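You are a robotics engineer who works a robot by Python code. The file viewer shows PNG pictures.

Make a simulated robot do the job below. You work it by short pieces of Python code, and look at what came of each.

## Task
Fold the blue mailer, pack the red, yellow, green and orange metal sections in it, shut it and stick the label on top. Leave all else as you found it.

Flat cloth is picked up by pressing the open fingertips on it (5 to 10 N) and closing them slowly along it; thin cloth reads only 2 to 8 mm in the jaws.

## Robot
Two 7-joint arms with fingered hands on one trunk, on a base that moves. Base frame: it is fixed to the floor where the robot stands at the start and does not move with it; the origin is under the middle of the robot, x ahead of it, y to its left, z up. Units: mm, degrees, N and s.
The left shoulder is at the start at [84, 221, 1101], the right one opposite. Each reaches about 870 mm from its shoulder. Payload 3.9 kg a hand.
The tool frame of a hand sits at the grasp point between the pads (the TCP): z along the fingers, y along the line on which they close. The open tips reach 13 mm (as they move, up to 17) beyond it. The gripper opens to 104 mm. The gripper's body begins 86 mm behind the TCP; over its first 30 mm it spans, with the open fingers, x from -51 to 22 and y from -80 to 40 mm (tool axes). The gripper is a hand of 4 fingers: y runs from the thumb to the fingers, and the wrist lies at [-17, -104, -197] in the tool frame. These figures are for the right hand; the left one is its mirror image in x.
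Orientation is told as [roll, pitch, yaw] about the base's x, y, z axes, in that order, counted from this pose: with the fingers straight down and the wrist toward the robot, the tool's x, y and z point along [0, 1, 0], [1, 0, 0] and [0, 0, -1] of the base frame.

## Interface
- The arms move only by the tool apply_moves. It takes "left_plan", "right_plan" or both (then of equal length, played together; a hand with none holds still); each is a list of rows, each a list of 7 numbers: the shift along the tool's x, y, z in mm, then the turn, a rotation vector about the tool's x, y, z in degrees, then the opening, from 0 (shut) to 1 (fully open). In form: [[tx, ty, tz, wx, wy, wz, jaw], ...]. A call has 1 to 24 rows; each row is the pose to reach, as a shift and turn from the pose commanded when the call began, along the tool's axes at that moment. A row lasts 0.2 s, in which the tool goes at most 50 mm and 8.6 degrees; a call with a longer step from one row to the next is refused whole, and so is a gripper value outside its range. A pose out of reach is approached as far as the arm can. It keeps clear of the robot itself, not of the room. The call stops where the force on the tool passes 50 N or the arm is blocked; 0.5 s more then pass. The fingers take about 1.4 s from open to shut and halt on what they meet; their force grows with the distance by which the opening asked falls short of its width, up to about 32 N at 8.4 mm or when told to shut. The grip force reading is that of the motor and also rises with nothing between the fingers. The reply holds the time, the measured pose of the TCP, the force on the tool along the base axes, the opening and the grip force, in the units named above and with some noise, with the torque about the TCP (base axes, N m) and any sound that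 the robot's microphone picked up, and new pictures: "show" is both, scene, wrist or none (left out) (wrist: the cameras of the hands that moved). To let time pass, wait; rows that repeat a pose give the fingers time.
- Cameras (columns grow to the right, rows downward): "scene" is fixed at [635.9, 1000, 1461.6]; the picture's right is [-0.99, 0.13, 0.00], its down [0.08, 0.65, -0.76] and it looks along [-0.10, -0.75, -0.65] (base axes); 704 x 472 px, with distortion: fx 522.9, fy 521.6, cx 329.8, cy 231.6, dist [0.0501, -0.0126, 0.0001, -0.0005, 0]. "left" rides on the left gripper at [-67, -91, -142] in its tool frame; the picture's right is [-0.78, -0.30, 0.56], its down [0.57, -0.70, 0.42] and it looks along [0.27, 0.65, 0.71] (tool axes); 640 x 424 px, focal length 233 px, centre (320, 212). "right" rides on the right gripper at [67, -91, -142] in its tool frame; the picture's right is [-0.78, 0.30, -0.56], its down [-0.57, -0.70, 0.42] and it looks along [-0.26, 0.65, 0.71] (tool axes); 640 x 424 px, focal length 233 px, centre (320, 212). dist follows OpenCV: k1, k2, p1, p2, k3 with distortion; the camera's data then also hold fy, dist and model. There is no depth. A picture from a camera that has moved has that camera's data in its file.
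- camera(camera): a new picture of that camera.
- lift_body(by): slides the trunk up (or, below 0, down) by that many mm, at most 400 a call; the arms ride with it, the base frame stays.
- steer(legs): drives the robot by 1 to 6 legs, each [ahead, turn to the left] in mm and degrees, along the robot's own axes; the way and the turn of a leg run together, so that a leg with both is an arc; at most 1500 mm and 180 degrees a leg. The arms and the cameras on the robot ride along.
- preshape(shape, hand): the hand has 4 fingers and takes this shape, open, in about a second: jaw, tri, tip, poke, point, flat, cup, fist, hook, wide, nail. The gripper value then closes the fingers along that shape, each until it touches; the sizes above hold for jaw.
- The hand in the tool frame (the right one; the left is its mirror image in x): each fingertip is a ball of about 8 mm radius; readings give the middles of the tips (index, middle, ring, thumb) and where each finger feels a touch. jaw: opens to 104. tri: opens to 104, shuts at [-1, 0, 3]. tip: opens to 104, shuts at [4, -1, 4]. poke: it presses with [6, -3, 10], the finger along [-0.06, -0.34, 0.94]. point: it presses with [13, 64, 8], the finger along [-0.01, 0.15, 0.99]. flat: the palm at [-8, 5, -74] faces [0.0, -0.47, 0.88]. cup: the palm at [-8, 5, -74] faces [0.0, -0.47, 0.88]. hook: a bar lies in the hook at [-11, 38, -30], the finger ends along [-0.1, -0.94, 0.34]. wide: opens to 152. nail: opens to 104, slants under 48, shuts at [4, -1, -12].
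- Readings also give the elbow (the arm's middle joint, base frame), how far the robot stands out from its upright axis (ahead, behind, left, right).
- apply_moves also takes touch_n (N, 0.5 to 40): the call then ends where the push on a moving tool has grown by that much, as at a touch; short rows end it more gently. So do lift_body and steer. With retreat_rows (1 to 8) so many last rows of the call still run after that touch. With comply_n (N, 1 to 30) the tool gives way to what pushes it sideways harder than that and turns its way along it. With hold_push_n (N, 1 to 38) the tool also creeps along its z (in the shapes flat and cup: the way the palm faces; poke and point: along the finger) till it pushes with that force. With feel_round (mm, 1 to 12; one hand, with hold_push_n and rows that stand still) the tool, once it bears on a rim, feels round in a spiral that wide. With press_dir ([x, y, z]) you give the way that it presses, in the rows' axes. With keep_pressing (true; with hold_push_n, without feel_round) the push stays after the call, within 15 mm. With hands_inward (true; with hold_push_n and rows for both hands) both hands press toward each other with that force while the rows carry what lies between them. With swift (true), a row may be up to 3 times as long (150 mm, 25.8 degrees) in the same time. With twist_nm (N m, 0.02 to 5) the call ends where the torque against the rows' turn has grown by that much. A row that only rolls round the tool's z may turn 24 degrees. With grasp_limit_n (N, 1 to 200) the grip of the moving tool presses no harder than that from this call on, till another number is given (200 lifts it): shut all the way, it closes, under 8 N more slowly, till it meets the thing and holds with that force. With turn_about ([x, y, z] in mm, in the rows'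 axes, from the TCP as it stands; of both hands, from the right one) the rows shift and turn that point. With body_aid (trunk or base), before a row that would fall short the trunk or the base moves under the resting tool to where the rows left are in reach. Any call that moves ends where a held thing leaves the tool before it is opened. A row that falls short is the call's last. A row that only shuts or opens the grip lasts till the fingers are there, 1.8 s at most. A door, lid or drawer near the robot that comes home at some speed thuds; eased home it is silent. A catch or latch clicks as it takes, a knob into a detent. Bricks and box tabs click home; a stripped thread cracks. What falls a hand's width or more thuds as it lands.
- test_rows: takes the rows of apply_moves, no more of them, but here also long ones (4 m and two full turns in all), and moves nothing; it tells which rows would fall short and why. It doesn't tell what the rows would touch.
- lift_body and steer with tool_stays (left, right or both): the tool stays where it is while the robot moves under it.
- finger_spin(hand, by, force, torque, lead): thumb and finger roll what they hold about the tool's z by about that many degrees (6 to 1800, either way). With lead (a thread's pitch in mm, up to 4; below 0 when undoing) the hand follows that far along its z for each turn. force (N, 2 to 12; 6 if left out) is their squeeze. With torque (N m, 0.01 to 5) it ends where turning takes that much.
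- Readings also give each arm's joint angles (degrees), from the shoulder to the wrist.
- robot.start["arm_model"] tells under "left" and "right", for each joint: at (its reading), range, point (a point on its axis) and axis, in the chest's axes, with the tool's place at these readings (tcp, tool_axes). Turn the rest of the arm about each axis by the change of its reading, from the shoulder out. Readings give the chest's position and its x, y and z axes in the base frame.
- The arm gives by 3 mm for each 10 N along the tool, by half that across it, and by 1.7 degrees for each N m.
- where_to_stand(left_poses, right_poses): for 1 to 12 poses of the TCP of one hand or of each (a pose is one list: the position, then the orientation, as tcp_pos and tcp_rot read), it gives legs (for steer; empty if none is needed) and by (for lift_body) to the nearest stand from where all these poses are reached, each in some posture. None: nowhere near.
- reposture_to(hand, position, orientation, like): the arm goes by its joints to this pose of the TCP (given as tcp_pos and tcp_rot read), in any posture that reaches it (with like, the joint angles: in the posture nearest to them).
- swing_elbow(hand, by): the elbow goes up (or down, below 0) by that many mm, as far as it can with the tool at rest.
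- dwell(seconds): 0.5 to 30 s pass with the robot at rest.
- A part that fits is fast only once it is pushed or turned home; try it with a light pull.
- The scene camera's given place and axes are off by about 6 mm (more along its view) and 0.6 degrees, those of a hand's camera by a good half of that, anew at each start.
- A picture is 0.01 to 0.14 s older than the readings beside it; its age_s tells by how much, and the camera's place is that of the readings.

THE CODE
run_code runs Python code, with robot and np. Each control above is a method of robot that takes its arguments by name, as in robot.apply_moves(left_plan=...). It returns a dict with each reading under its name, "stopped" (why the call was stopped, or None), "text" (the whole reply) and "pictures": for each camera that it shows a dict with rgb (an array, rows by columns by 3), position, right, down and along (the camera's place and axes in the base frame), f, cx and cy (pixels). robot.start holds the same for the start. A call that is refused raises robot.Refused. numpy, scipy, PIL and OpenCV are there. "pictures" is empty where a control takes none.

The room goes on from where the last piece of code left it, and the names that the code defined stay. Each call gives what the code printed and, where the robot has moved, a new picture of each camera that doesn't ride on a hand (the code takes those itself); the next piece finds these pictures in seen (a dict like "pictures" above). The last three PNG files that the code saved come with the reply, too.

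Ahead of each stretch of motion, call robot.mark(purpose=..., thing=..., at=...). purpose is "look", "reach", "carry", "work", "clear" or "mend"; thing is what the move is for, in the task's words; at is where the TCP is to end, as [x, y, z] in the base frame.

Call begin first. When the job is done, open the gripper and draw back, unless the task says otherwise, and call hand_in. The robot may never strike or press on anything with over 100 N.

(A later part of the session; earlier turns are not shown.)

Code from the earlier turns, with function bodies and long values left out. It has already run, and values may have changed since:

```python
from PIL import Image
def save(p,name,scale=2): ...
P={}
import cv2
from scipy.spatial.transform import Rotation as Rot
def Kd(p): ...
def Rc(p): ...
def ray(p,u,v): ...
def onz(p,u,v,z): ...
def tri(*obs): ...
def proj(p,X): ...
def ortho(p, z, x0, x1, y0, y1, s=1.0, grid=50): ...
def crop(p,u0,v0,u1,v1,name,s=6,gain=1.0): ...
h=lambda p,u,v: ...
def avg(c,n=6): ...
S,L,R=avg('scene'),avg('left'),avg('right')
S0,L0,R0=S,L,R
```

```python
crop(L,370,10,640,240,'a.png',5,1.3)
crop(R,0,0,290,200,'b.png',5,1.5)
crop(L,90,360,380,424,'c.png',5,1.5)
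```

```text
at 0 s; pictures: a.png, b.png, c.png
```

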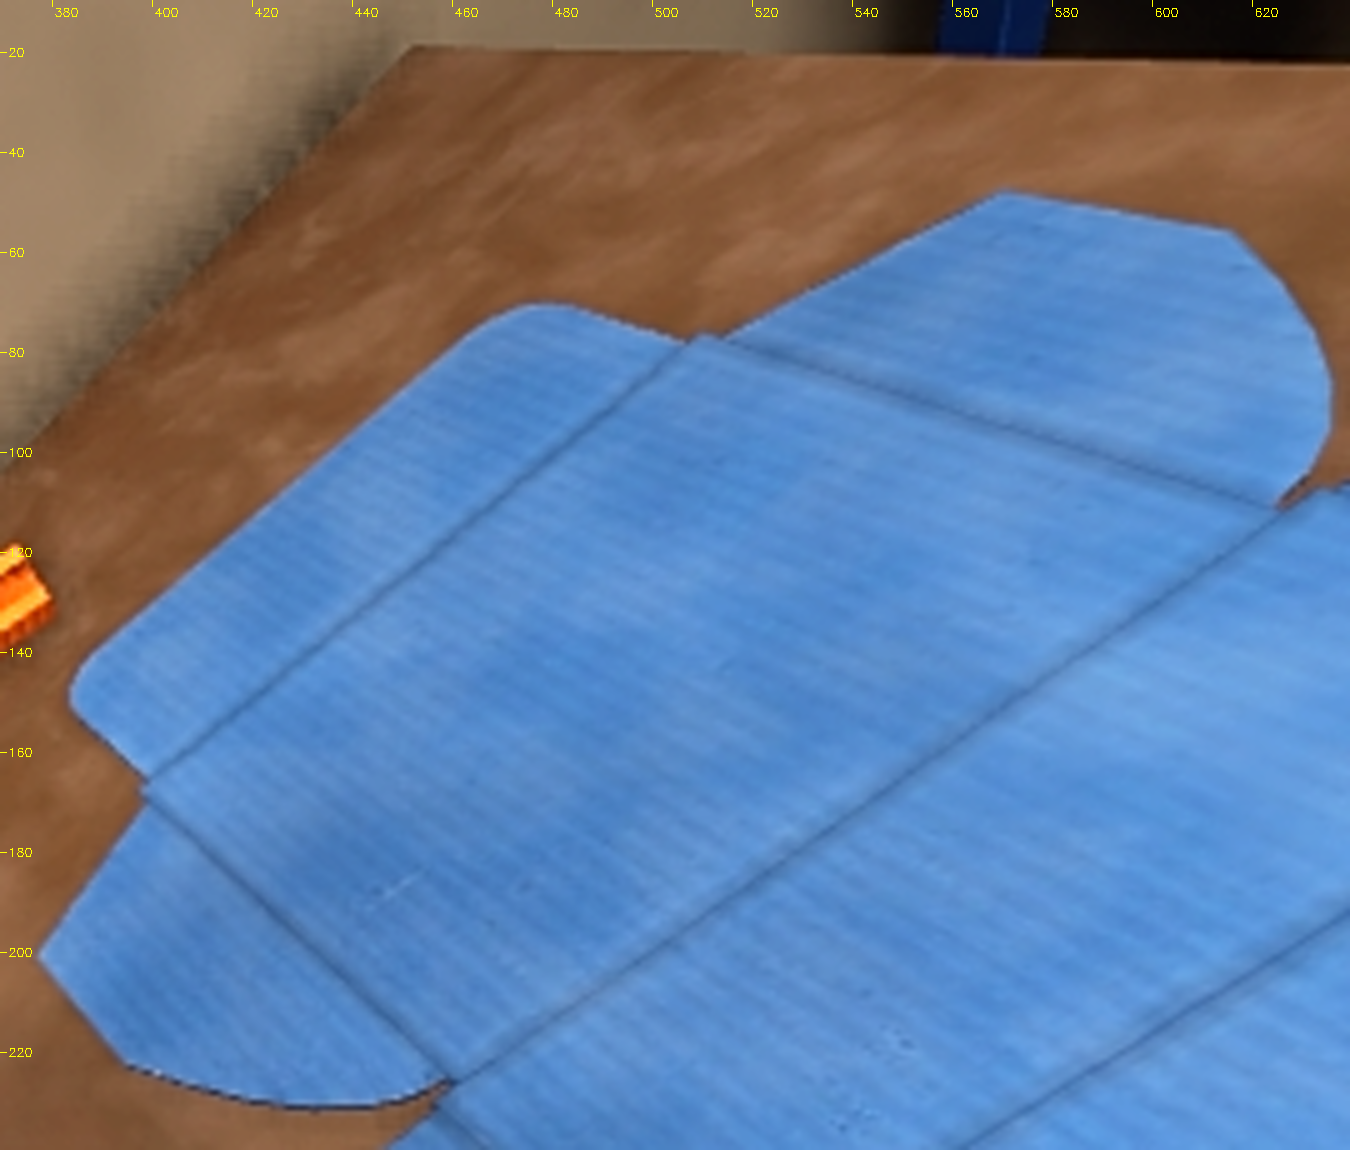

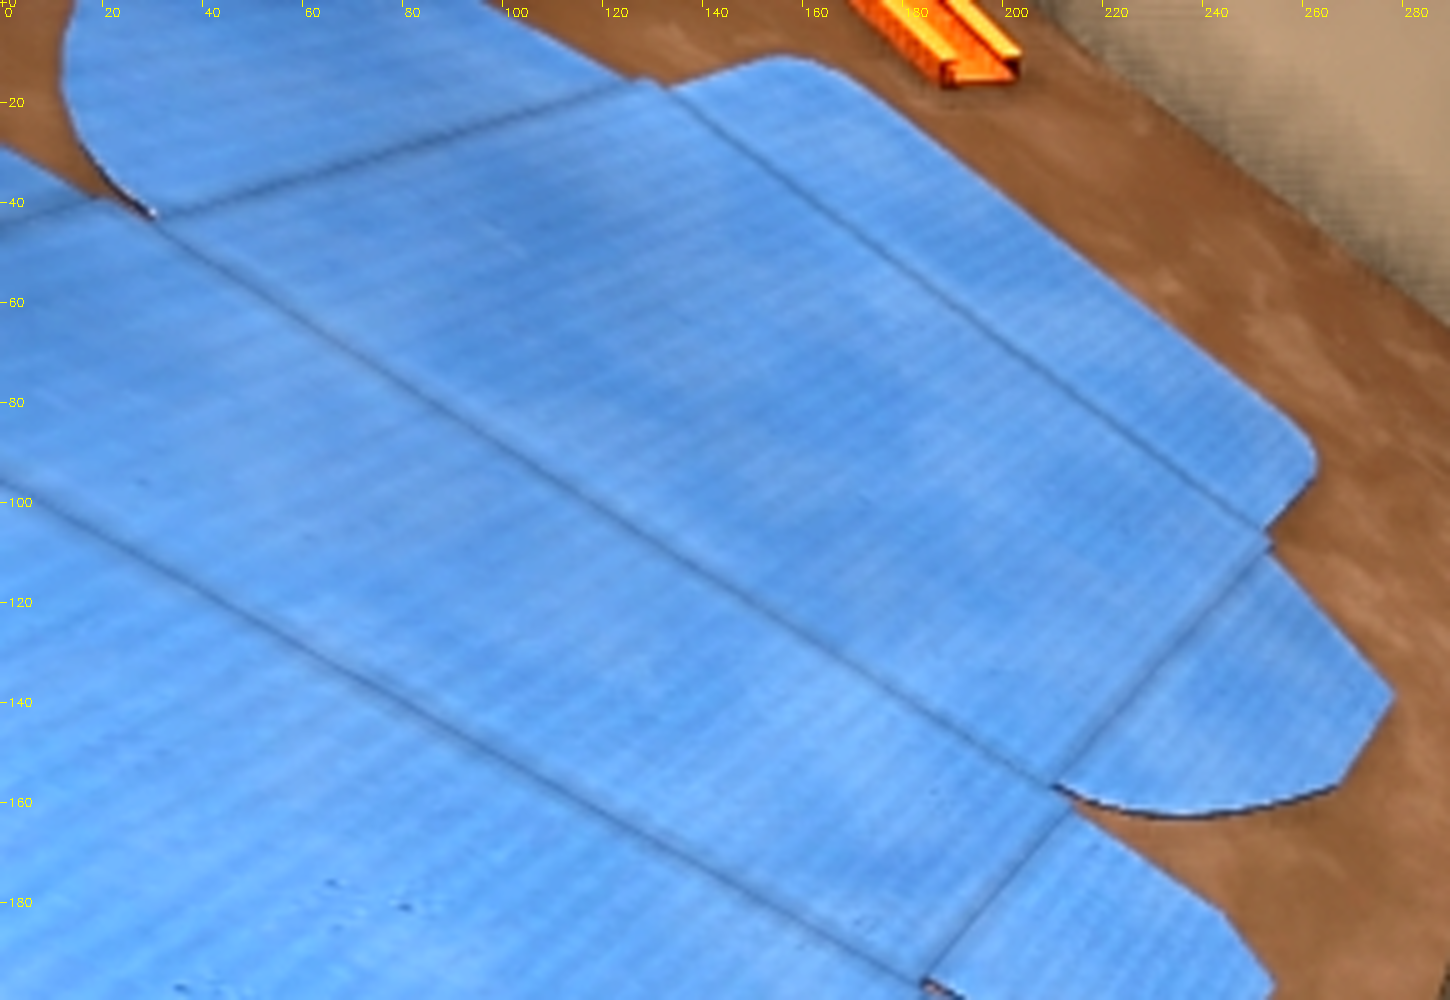

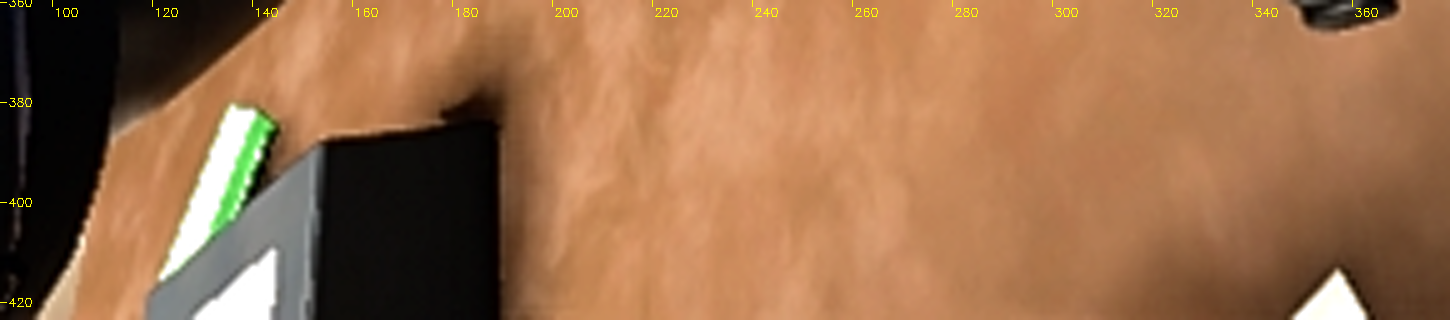

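```python
from scipy.optimize import least_squares
cp=lambda n,u0,v0,s:(lambda c,r:(n,u0+c/s-.5,v0+r/s-.5))
Sa=cp('S',150,75,5);La=cp('L',370,10,5);Lb=cp('L',370,200,5);Rb=cp('R',0,0,5);Rc_=cp('R',0,140,4)
obs={
'lidFL':[Sa(216,568),La(143,792),Rb(648,79)],
'lidFR':[Sa(213,284),La(702,334),Rb(1271,541)],
'lidBL':[Sa(594,525),La(453,1083),Rb(157,219)],
'lidBR':[La(1279,510),Rb(1054,786)],
'dL1':[Sa(297,659),La(39,958)],'dL2':[Sa(446,642),La(127,1064)],
'dR1':[Sa(273,209),La(1002,190),Rb(1394,694)],'dR2':[Sa(402,197),La(1233,232),Rb(1340,782)],
'eLa':[Sa(628,604),Lb(295,269)],'eLb':[Sa(668,640),Lb(250,357)],
'bBL':[Sa(778,515),Lb(665,379)],'oLB':[Sa(803,627),Lb(377,552)],'iLB':[Sa(865,759),Lb(137,736)],
'bsLB1':[Sa(830,501),Lb(764,446)],'bsLB2':[Sa(903,496),Lb(913,585)],'bsLF1':[Sa(1023,481),Lb(1205,861)],
'bsRB1':[Sa(745,228),Rc_(679,272)],'bsRB2':[Sa(808,222),Rc_(608,356)],'bsRF1':[Sa(914,210),Rc_(457,522)],'bsRF2':[Sa(977,205),Rc_(343,655)],
'bBR':[Sa(699,229),Rc_(738,232)],'bFR':[Sa(1025,198),Rc_(276,767)],
'oRB':[Sa(675,153),Rc_(961,348)],'oRF':[Sa(992,126),Rc_(653,888)],
'iRB':[Sa(668,74),Rc_(1151,479)],'iRF':[Sa(943,54),Rc_(971,955)],
'tcorner':[('S',90.3,123.3),La(413,45),('R',320.3,89.7)],
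'tstand':[('S',355.5,256.3),('L',357,413.2)],
}
cams={'S':S0,'L':L0,'R':R0}
def adj(p,d):
    q=dict(p);Rm=Rc(p)
    Rn=Rot.from_rotvec(np.radians(d[3:6])).as_matrix()@Rm   # correction in camera axes
    q['position']=np.array(p['position'])+Rm.T@d[:3];q['right'],q['down'],q['along']=Rn
    return q
names=list(obs)
X0=np.array([tri(*[(cams[c],u,v) for c,u,v in obs[n]])[0] for n in names])
def res(x):
    cs={c:adj(cams[c],x[6*i:6*i+6]) for i,c in enumerate('SLR')};z0=x[18];X=x[19:].reshape(-1,3);r=[]
    for n,Xi in zip(names,X):
        for c,u,v in obs[n]: r+=list((proj(cs[c],Xi)[0]-[u,v])/0.4)
        if n[0]=='b': r.append((Xi[2]-z0)/0.3)
        if n=='tcorner': r.append((Xi[2]-z0+2)/1)
    r+=list(x[0:3]/[5,5,9])+list(x[3:6]/0.6)+list(x[6:9]/2.5)+list(x[9:12]/0.3)+list(x[12:15]/2.5)+list(x[15:18]/0.3)
    return np.array(r)
sol=least_squares(res,np.r_[np.zeros(18),800,X0.ravel()],loss='soft_l1')
x=sol.x;print(sol.cost,np.round(x[:18].reshape(3,6),2).tolist(),x[18])
for n,Xi in zip(names,x[19:].reshape(-1,3)): print(n,Xi)
CAL={'scene':x[:6].copy(),'left':x[6:12].copy(),'right':x[12:18].copy()}
```

```text
25.195396374556474 [[3.16, 2.45, 4.77, 1.08, 0.11, 0.02], [-0.19, -1.77, 4.66, 0.21, 0.22, -0.27], [0.36, 0.76, -4.93, 0.03, -0.09, 0.03]] 795.6837684506573
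lidFL [805.6  96.7 796. ]
lidFR [ 822.1 -129.8  797.3]
lidBL [649.7  85.4 795.8]
lidBR [ 666.  -142.   796.3]
dL1 [770.  162.2 796.3]
dL2 [712.  157.9 796.3]
dR1 [ 797.  -200.1  797.3]
dR2 [ 738.5 -204.1  797.7]
eLa [638.2 143.4 797.2]
eLb [623.2 168.3 796.4]
bBL [570.5  88.  795.7]
oLB [565.1 168.5 797.2]
iLB [552.  249.4 795. ]
bsLB1 [549.1  82.  795.8]
bsLB2 [515.6  79.3 795.6]
bsLF1 [463.1  75.5 795.7]
bsRB1 [ 565.4 -153.2  795.7]
bsRB2 [ 533.1 -156.2  795.7]
bsRF1 [ 479.7 -159.3  795.7]
bsRF2 [ 446.3 -162.3  795.7]
bBR [ 587.5 -156.8  795.7]
bFR [ 424.1 -168.5  795.6]
oRB [ 595.4 -235.4  795.8]
oRF [ 429.8 -249.2  792.7]
iRB [ 592.2 -319.2  796.9]
iRF [ 442.8 -330.7  794.3]
tcorner [1069.3 -202.6  793.6]
tstand [504.2 339.  795.8]
at 0 s; pictures: none, as the robot has not moved
```

```python
def cal(p,c): return adj(p,CAL[c])
S,L,R=cal(S0,'scene'),cal(L0,'left'),cal(R0,'right')
Image.fromarray(ortho(S,796,100,1100,-400,900,1.1)).save('a.png')
Image.fromarray(ortho(L,796,300,1100,0,1400,1.0)).save('b.png')
crop(R,260,220,560,424,'c.png',5,1.8)
for u,v in [(90.3,123.3),(380.5,81.5),(703,447),(620,352),(81,471)]: print(u,v,onz(S,u,v,794))
print('stand base',[onz(S,u,v,797) for u,v in [(355.5,256.3),(624,415),(507,471),(470,257)]])
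```

```text
90.3 123.3 [1068.9 -201.8  794. ]
380.5 81.5 [ 321.9 -338.4  794. ]
703 447 [119.6 734.7 794. ]
620 352 [145.  587.1 794. ]
81 471 [902.3 668.3 794. ]
stand base [array([503.3, 340.2, 797. ]), array([196.2, 684. , 797. ]), array([378.9, 737.6, 797. ]), array([300.8, 367.6, 797. ])]
at 0 s; pictures: a.png, b.png, c.png
```

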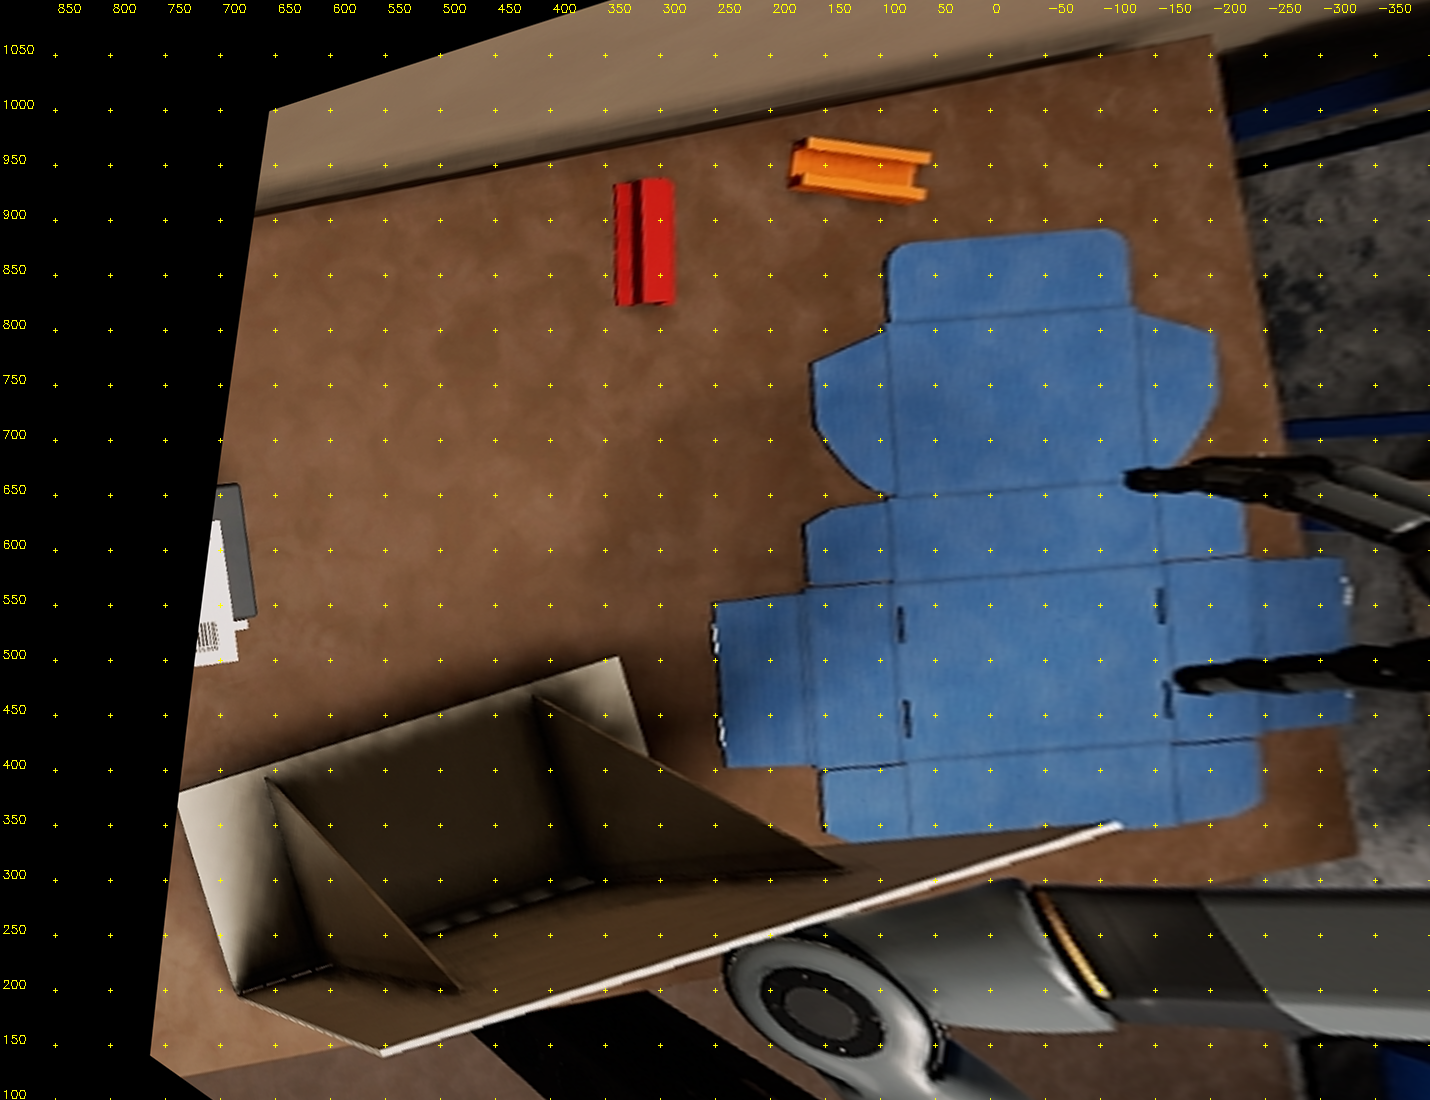

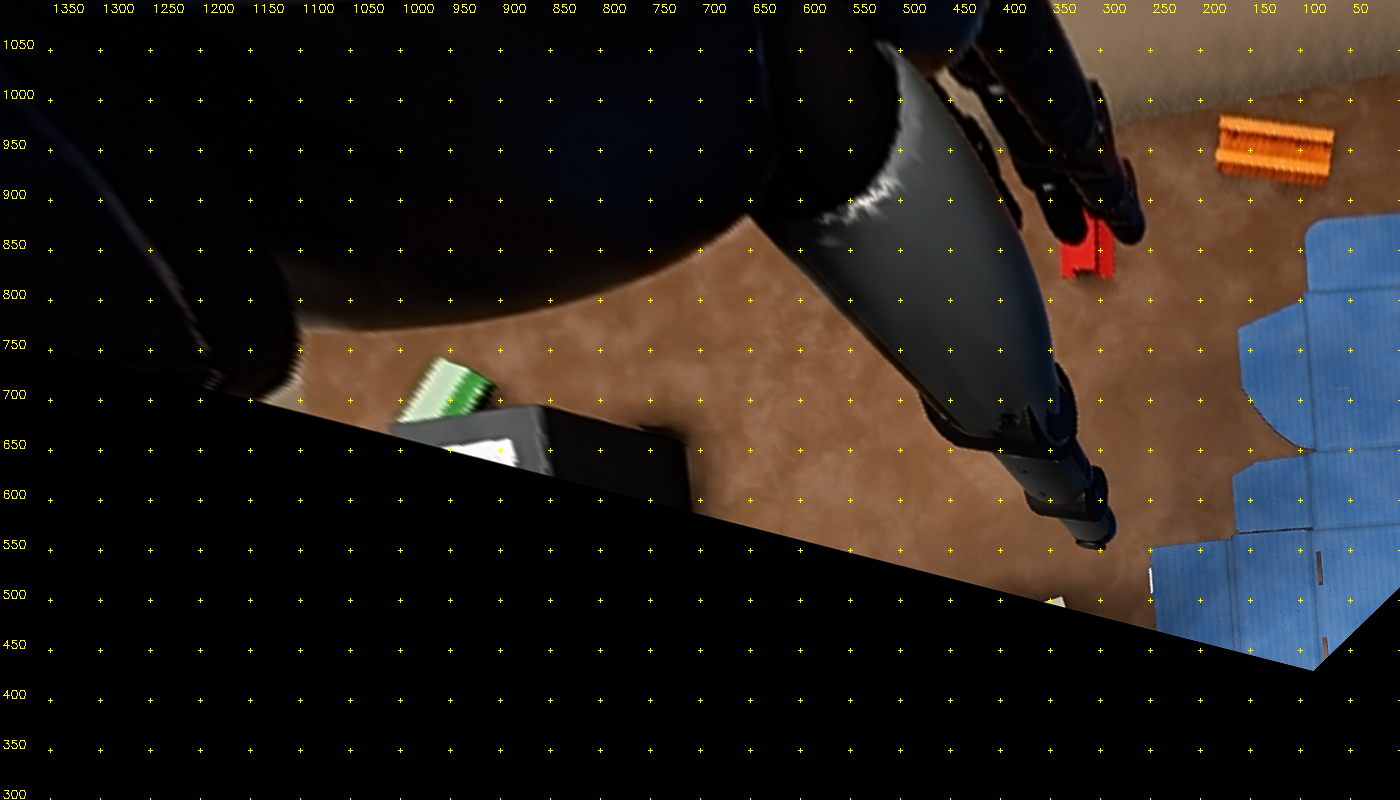

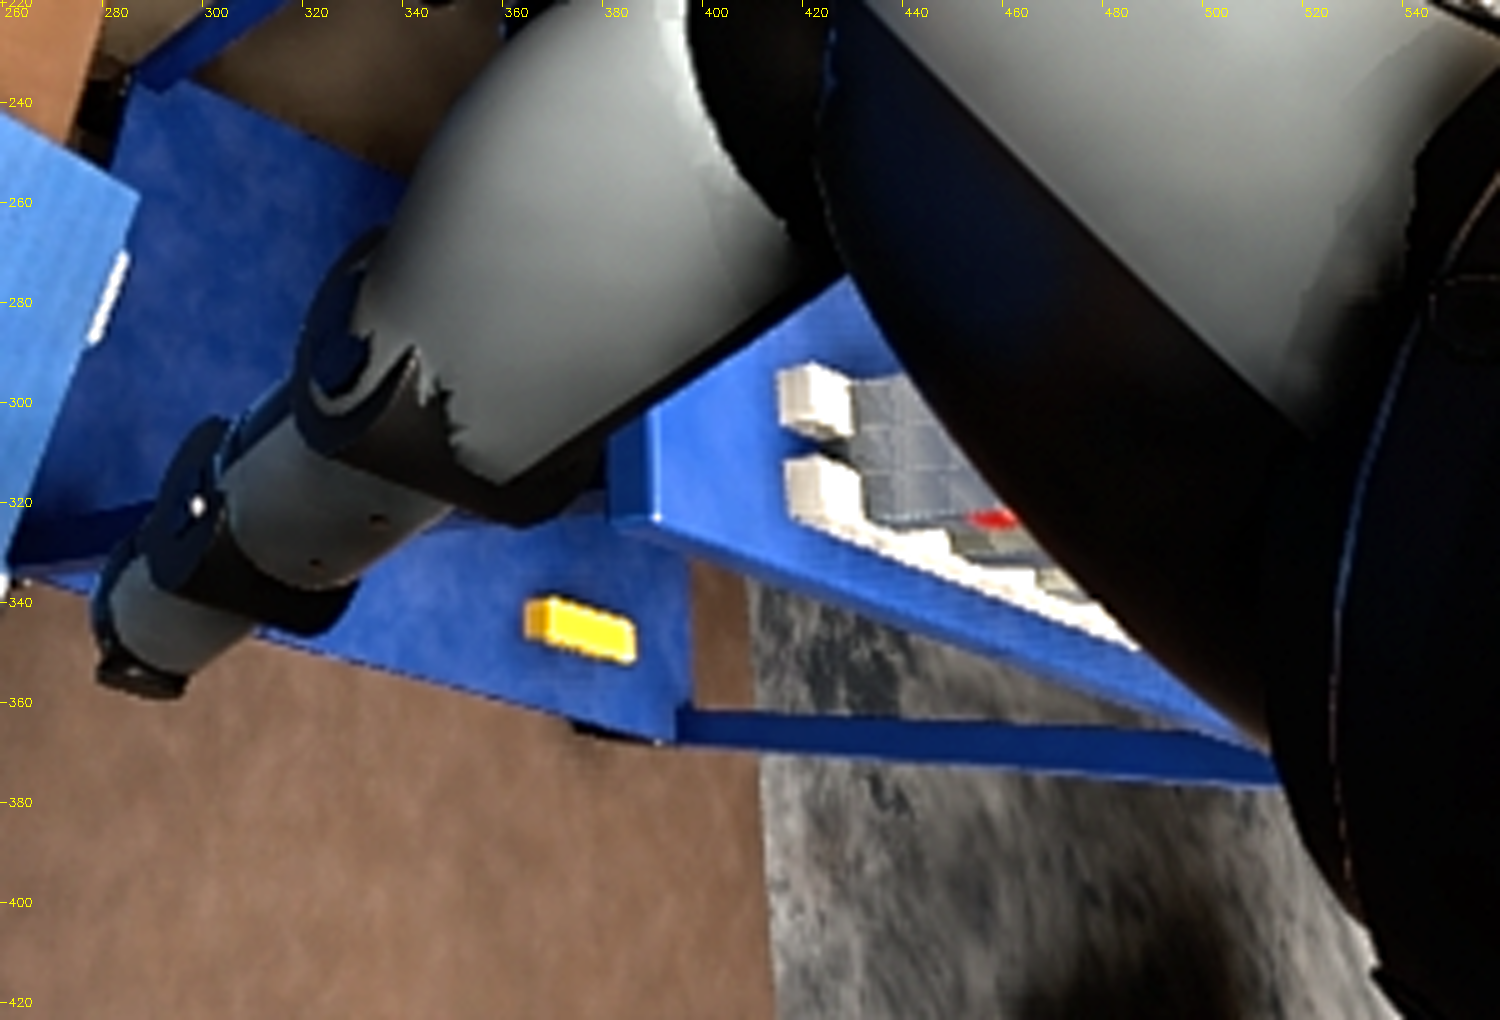

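```python
import time
crop(L0,230,140,400,380,'a.png',5,3.0)
crop(R0,260,140,430,380,'b.png',5,3.0)
crop(S0,230,0,480,220,'c.png',5,2.5)
r=robot.test_rows(left_plan=[[0,0,10,0,0,0,1]]);print(r['text']);print(r.keys())
```

```text
every row is in reach
left fingertips at the last pose, as now bent (base frame): [[653.0, 192.0, 1003.0], [654.0, 215.0, 1002.0], [654.0, 239.0, 1006.0], [534.0, 204.0, 1005.0]]
dict_keys(['stopped', 'text', 'every row is in reach', 'left fingertips at the last pose, as now bent (base frame)', 'pictures'])
at 0 s; pictures: scene, a.png, b.png, c.png
```

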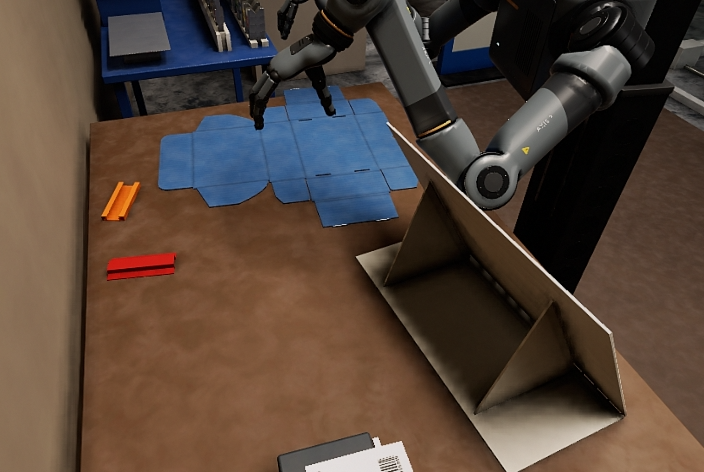

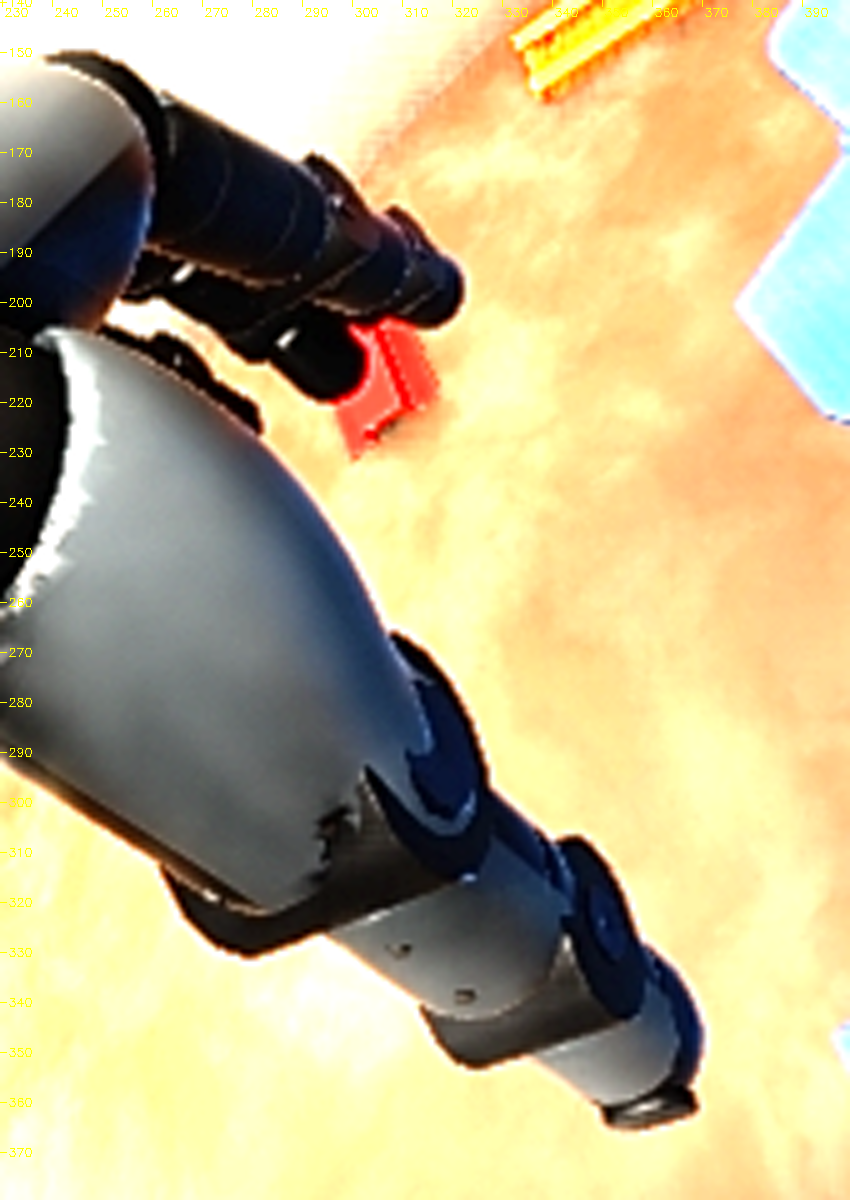

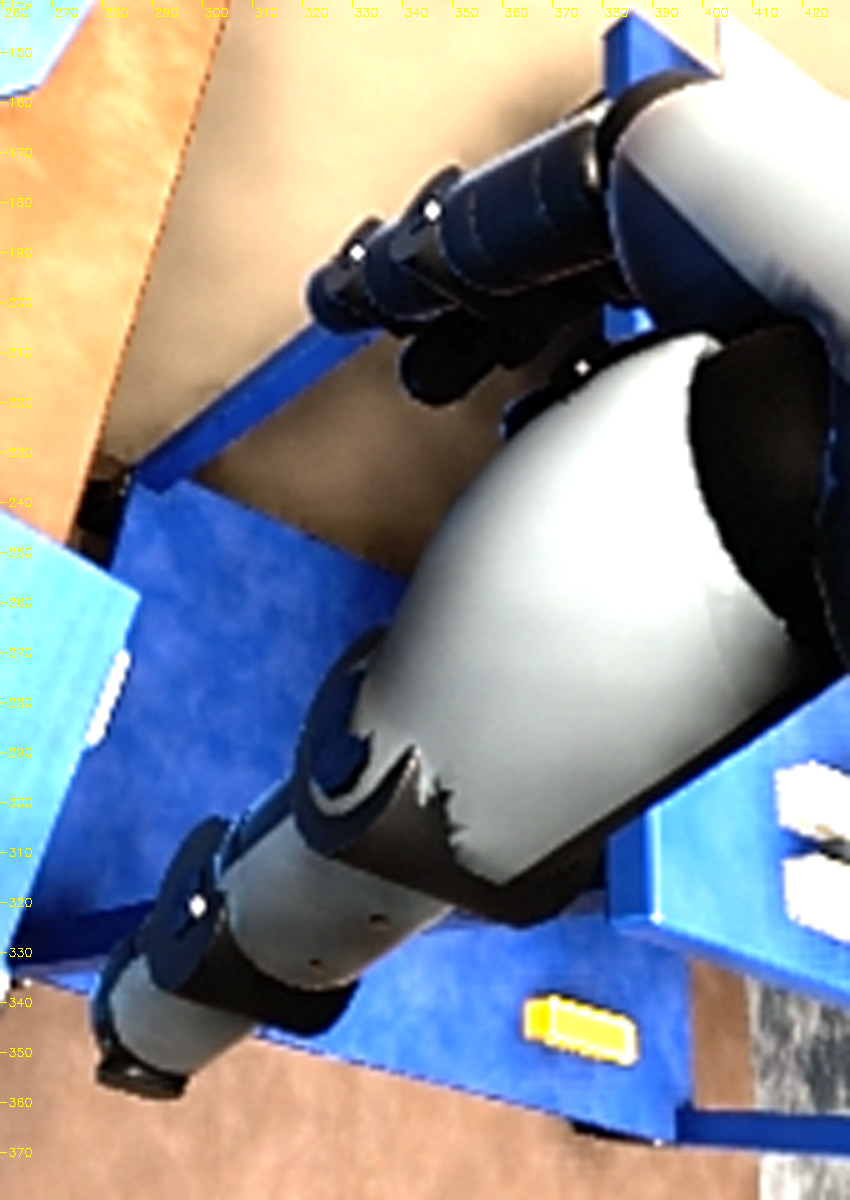

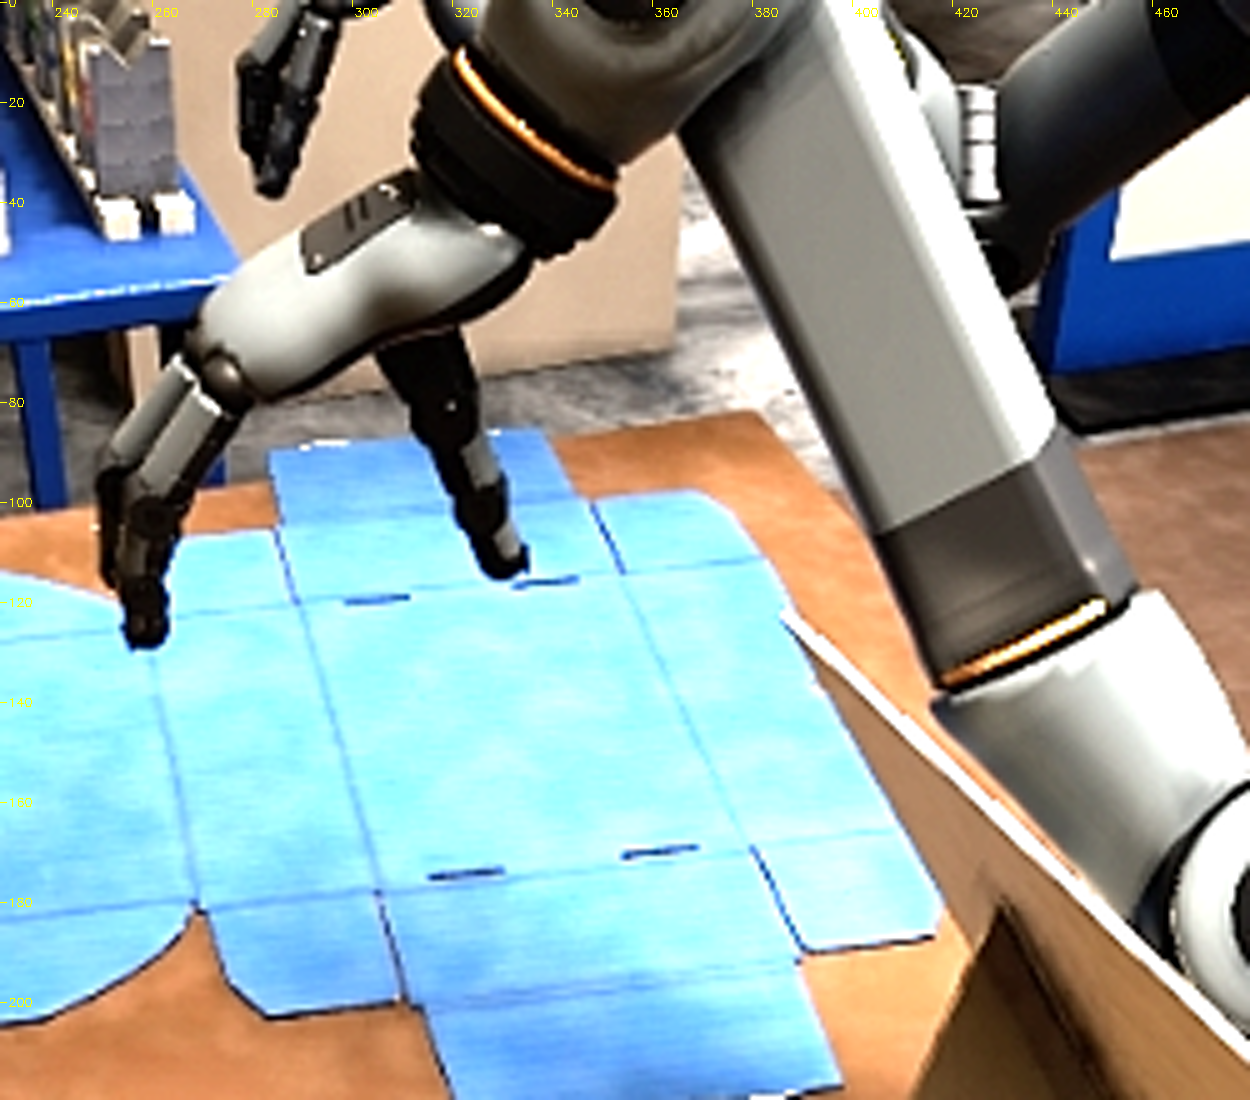

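```python
R0m=np.array([[0,1,0],[1,0,0],[0,0,-1.]]).T  # columns: tool x,y,z in base
def rot2R(rpy): return Rot.from_euler('xyz',rpy,degrees=True).as_matrix()@R0m
def R2rot(Rm): return Rot.from_matrix(Rm@R0m.T).as_euler('xyz',degrees=True)
def ony(p,u,v,y):
    o,r=ray(p,u,v); return o+r*(y-o[1])/r[1]
tl=np.array([594.1,204.9,1016.9])
for n,(c,r_,y) in dict(rMCP=(222,375,240),rPIP=(152,515,240),rDIP=(143,585,240),rtip=(145,628,240),
   tb=(420,350,200),tMCP=(450,410,205),tIP=(478,505,205),ttip=(500,558,205),pl1=(270,400,250),pl2=(380,345,250),pl3=(470,320,245),pl4=(530,260,245),
   fl1=(415,140,221),fl2=(560,245,221),fl3=(455,50,221),fl4=(620,185,221),mPIP=(118,480,205)).items():
    X=ony(S,230+c/5-.5,r_/5-.5,y);print(n,R0m.T@(X-tl))
AM=robot.start['arm_model']
def fk(side,q,chest=None,full=False):
    m=AM[side];Rm=np.eye(3);t=np.zeros(3);pts=[];axs=[]
    for i in range(7):
        a=np.array(m['axis'][i]);a=a/np.linalg.norm(a);p=np.array(m['point'][i])
        pts.append(Rm@p+t);axs.append(Rm@a)
        Ri=Rot.from_rotvec(a*np.radians(q[i]-m['at'][i])).as_matrix()
        t=Rm@(p-Ri@p)+t;Rm=Rm@Ri
    tcp=Rm@np.array(m['tcp'])+t;Rt=Rm@np.array(m['tool_axes']).T
    pts=np.array(pts);axs=np.array(axs)
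    if chest is not None:
        cp_,cR=chest;tcp=cR@tcp+cp_;Rt=cR@Rt;pts=pts@cR.T+cp_;axs=axs@cR.T
    return (tcp,Rt,pts,axs) if full else (tcp,Rt)
st=robot.start
ch=(np.array(st['chest position']),np.array(st['chest axes']).T)
print(fk('left',st['left_joint angles'],ch,True)[:3])
crop(S0,340,100,704,472,'a.png',3,1.6)
```

```text
rMCP [ 35.1  28.2 -85.3]
rPIP [ 35.1  53.5 -40.4]
rDIP [ 35.1  58.6 -16.1]
rtip [35.1 59.5 -0.5]
tb [ -4.9 -36.  -71.4]
tMCP [  0.1 -44.8 -52.8]
tIP [  0.1 -53.7 -18.5]
ttip [  0.1 -61.1   1.7]
pl1 [ 45.1  14.6 -81.2]
pl2 [ 45.1 -19.4 -96.7]
pl3 [  40.1  -47.1 -100.7]
pl4 [  40.1  -65.2 -118.1]
fl1 [  16.1  -34.1 -145.7]
fl2 [  16.1  -77.8 -112. ]
fl3 [  16.1  -46.3 -170.8]
fl4 [  16.1  -95.8 -129.4]
mPIP [  0.1  64.  -35. ]
(array([ 595.1,  205. , 1013.3]), array([[-0.,  1., -0.],
       [ 1.,  0.,  0.],
       [ 0., -0., -1.]]), array([[  71.4,  153.8, 1095.8],
       [  85.4,  221.7, 1101. ],
       [ 143. ,  257.2, 1046.8],
       [ 299.8,  329.6,  937. ],
       [ 371.2,  282.8, 1011.3],
       [ 490.7,  221.4, 1209.9],
       [ 523.8,  221.5, 1165.9]]))
at 0 s; pictures: a.png
```

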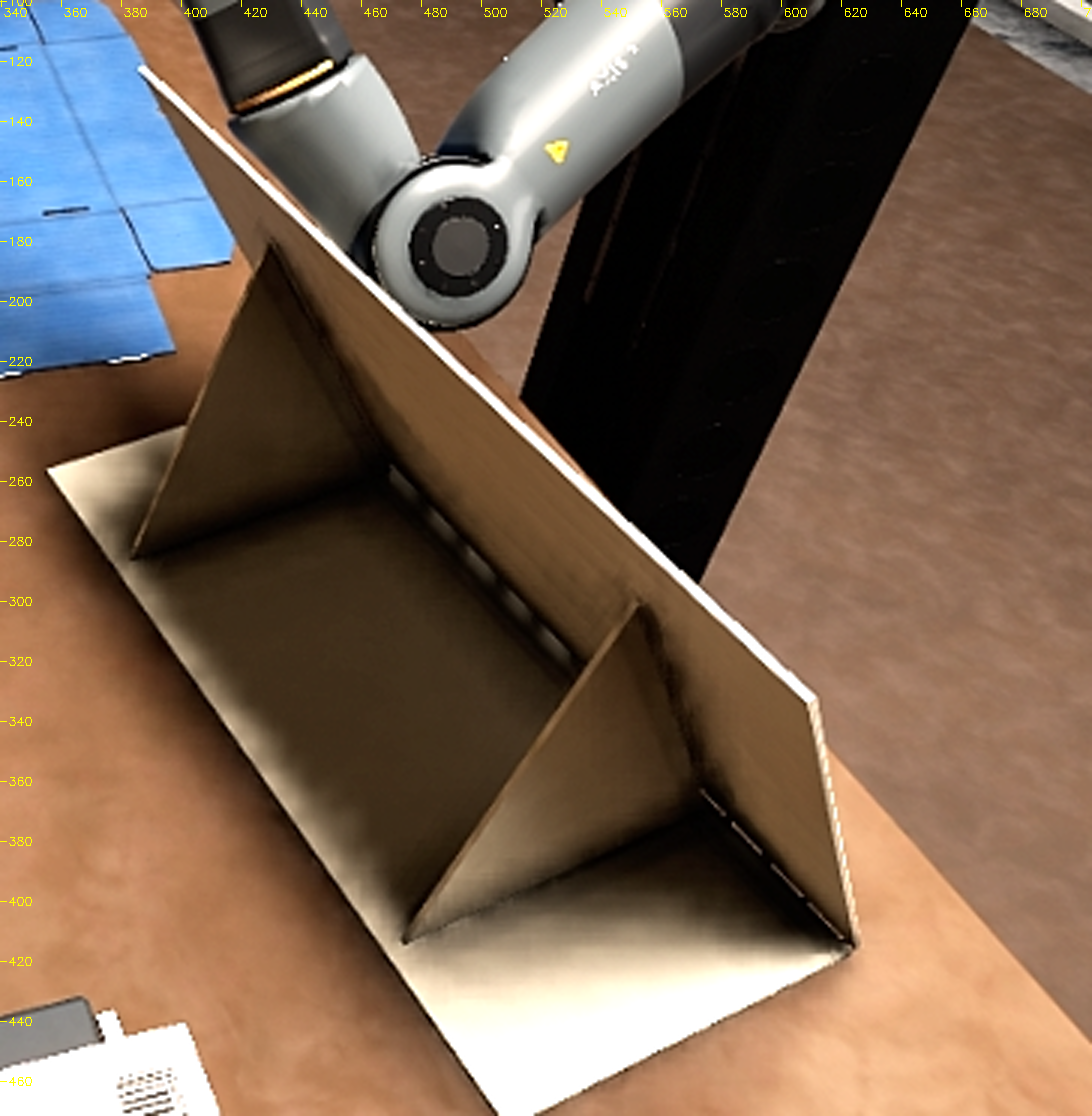

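```python
def Rz(a): return Rot.from_euler('z',a,degrees=True).as_matrix()
def orthoF(p,O,th,z,u0,u1,v0,v1,s=2.0,grid=20,gain=1.0):
    us=u1-np.arange(int((u1-u0)*s))/s;vs=v1-np.arange(int((v1-v0)*s))/s
    V,U=np.meshgrid(vs,us);W=np.stack([U.ravel(),V.ravel(),np.zeros(U.size)],1)@Rz(th).T+[O[0],O[1],z]
    uv=proj(p,W).astype(np.float32)
    im=cv2.remap(p['rgb'],uv[:,0].reshape(U.shape),uv[:,1].reshape(U.shape),cv2.INTER_CUBIC)
    im=np.ascontiguousarray(np.clip(im*float(gain),0,255).astype(np.uint8))
    if grid:
        for x in np.arange(np.ceil(u0/grid)*grid,u1,grid):
            r=int(round((u1-x)*s));cv2.putText(im,str(int(x)),(2,r+4),0,0.35,(255,255,0),1)
            for y in np.arange(np.ceil(v0/grid)*grid,v1,grid):
                c=int(round((v1-y)*s));cv2.circle(im,(c,r),1,(255,255,0),-1)
        for y in np.arange(np.ceil(v0/grid)*grid,v1,grid):
            c=int(round((v1-y)*s));cv2.putText(im,str(int(y)),(c-12,10),0,0.35,(255,255,0),1)
    return im
O=np.array([497.3,-40.2]);th=4.1
Image.fromarray(orthoF(R,O,th,795.7,-170,410,-310,130,2.4,gain=1.3)).save('a.png')
Image.fromarray(orthoF(L,O,th,795.7,-170,410,-200,310,2.4,gain=1.2)).save('b.png')
Image.fromarray(orthoF(S,O,th,795.7,-240,410,-320,310,2.0,gain=1.2)).save('c.png')
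print('cart top near corner',tri((S,276.5,52),(R,390.8,323)))
print('cart top far corner',tri((S,103,77),(R,386,142.5)))
print('table right edge R',[onz(R,u,v,794) for u,v in [(233.5,378),(221,423),(273,247),(320.3,89.7)]])
A_=np.array([503.3,340.2]);D_=np.array([320.6,286.6])
o,r_=ray(S,386.5,122);n=np.array([-(A_-D_)[1],(A_-D_)[0],0]);t=n@(np.r_[A_,0]-o)/(n@r_);print('stand top right',o+t*r_)
```

```text
cart top near corner (array([ 595.9, -536.3,  805.6]), [4.5, 4.5])
cart top far corner (array([1080.9, -440.8,  803. ]), [1.7, 1.7])
table right edge R [array([ 440.1, -321.5,  794. ]), array([ 404.3, -329.4,  794. ]), array([ 597.7, -291.8,  794. ]), array([1067.5, -202.8,  794. ])]
stand top right [ 463.5  328.5 1060. ]
at 0 s; pictures: a.png, b.png, c.png
```

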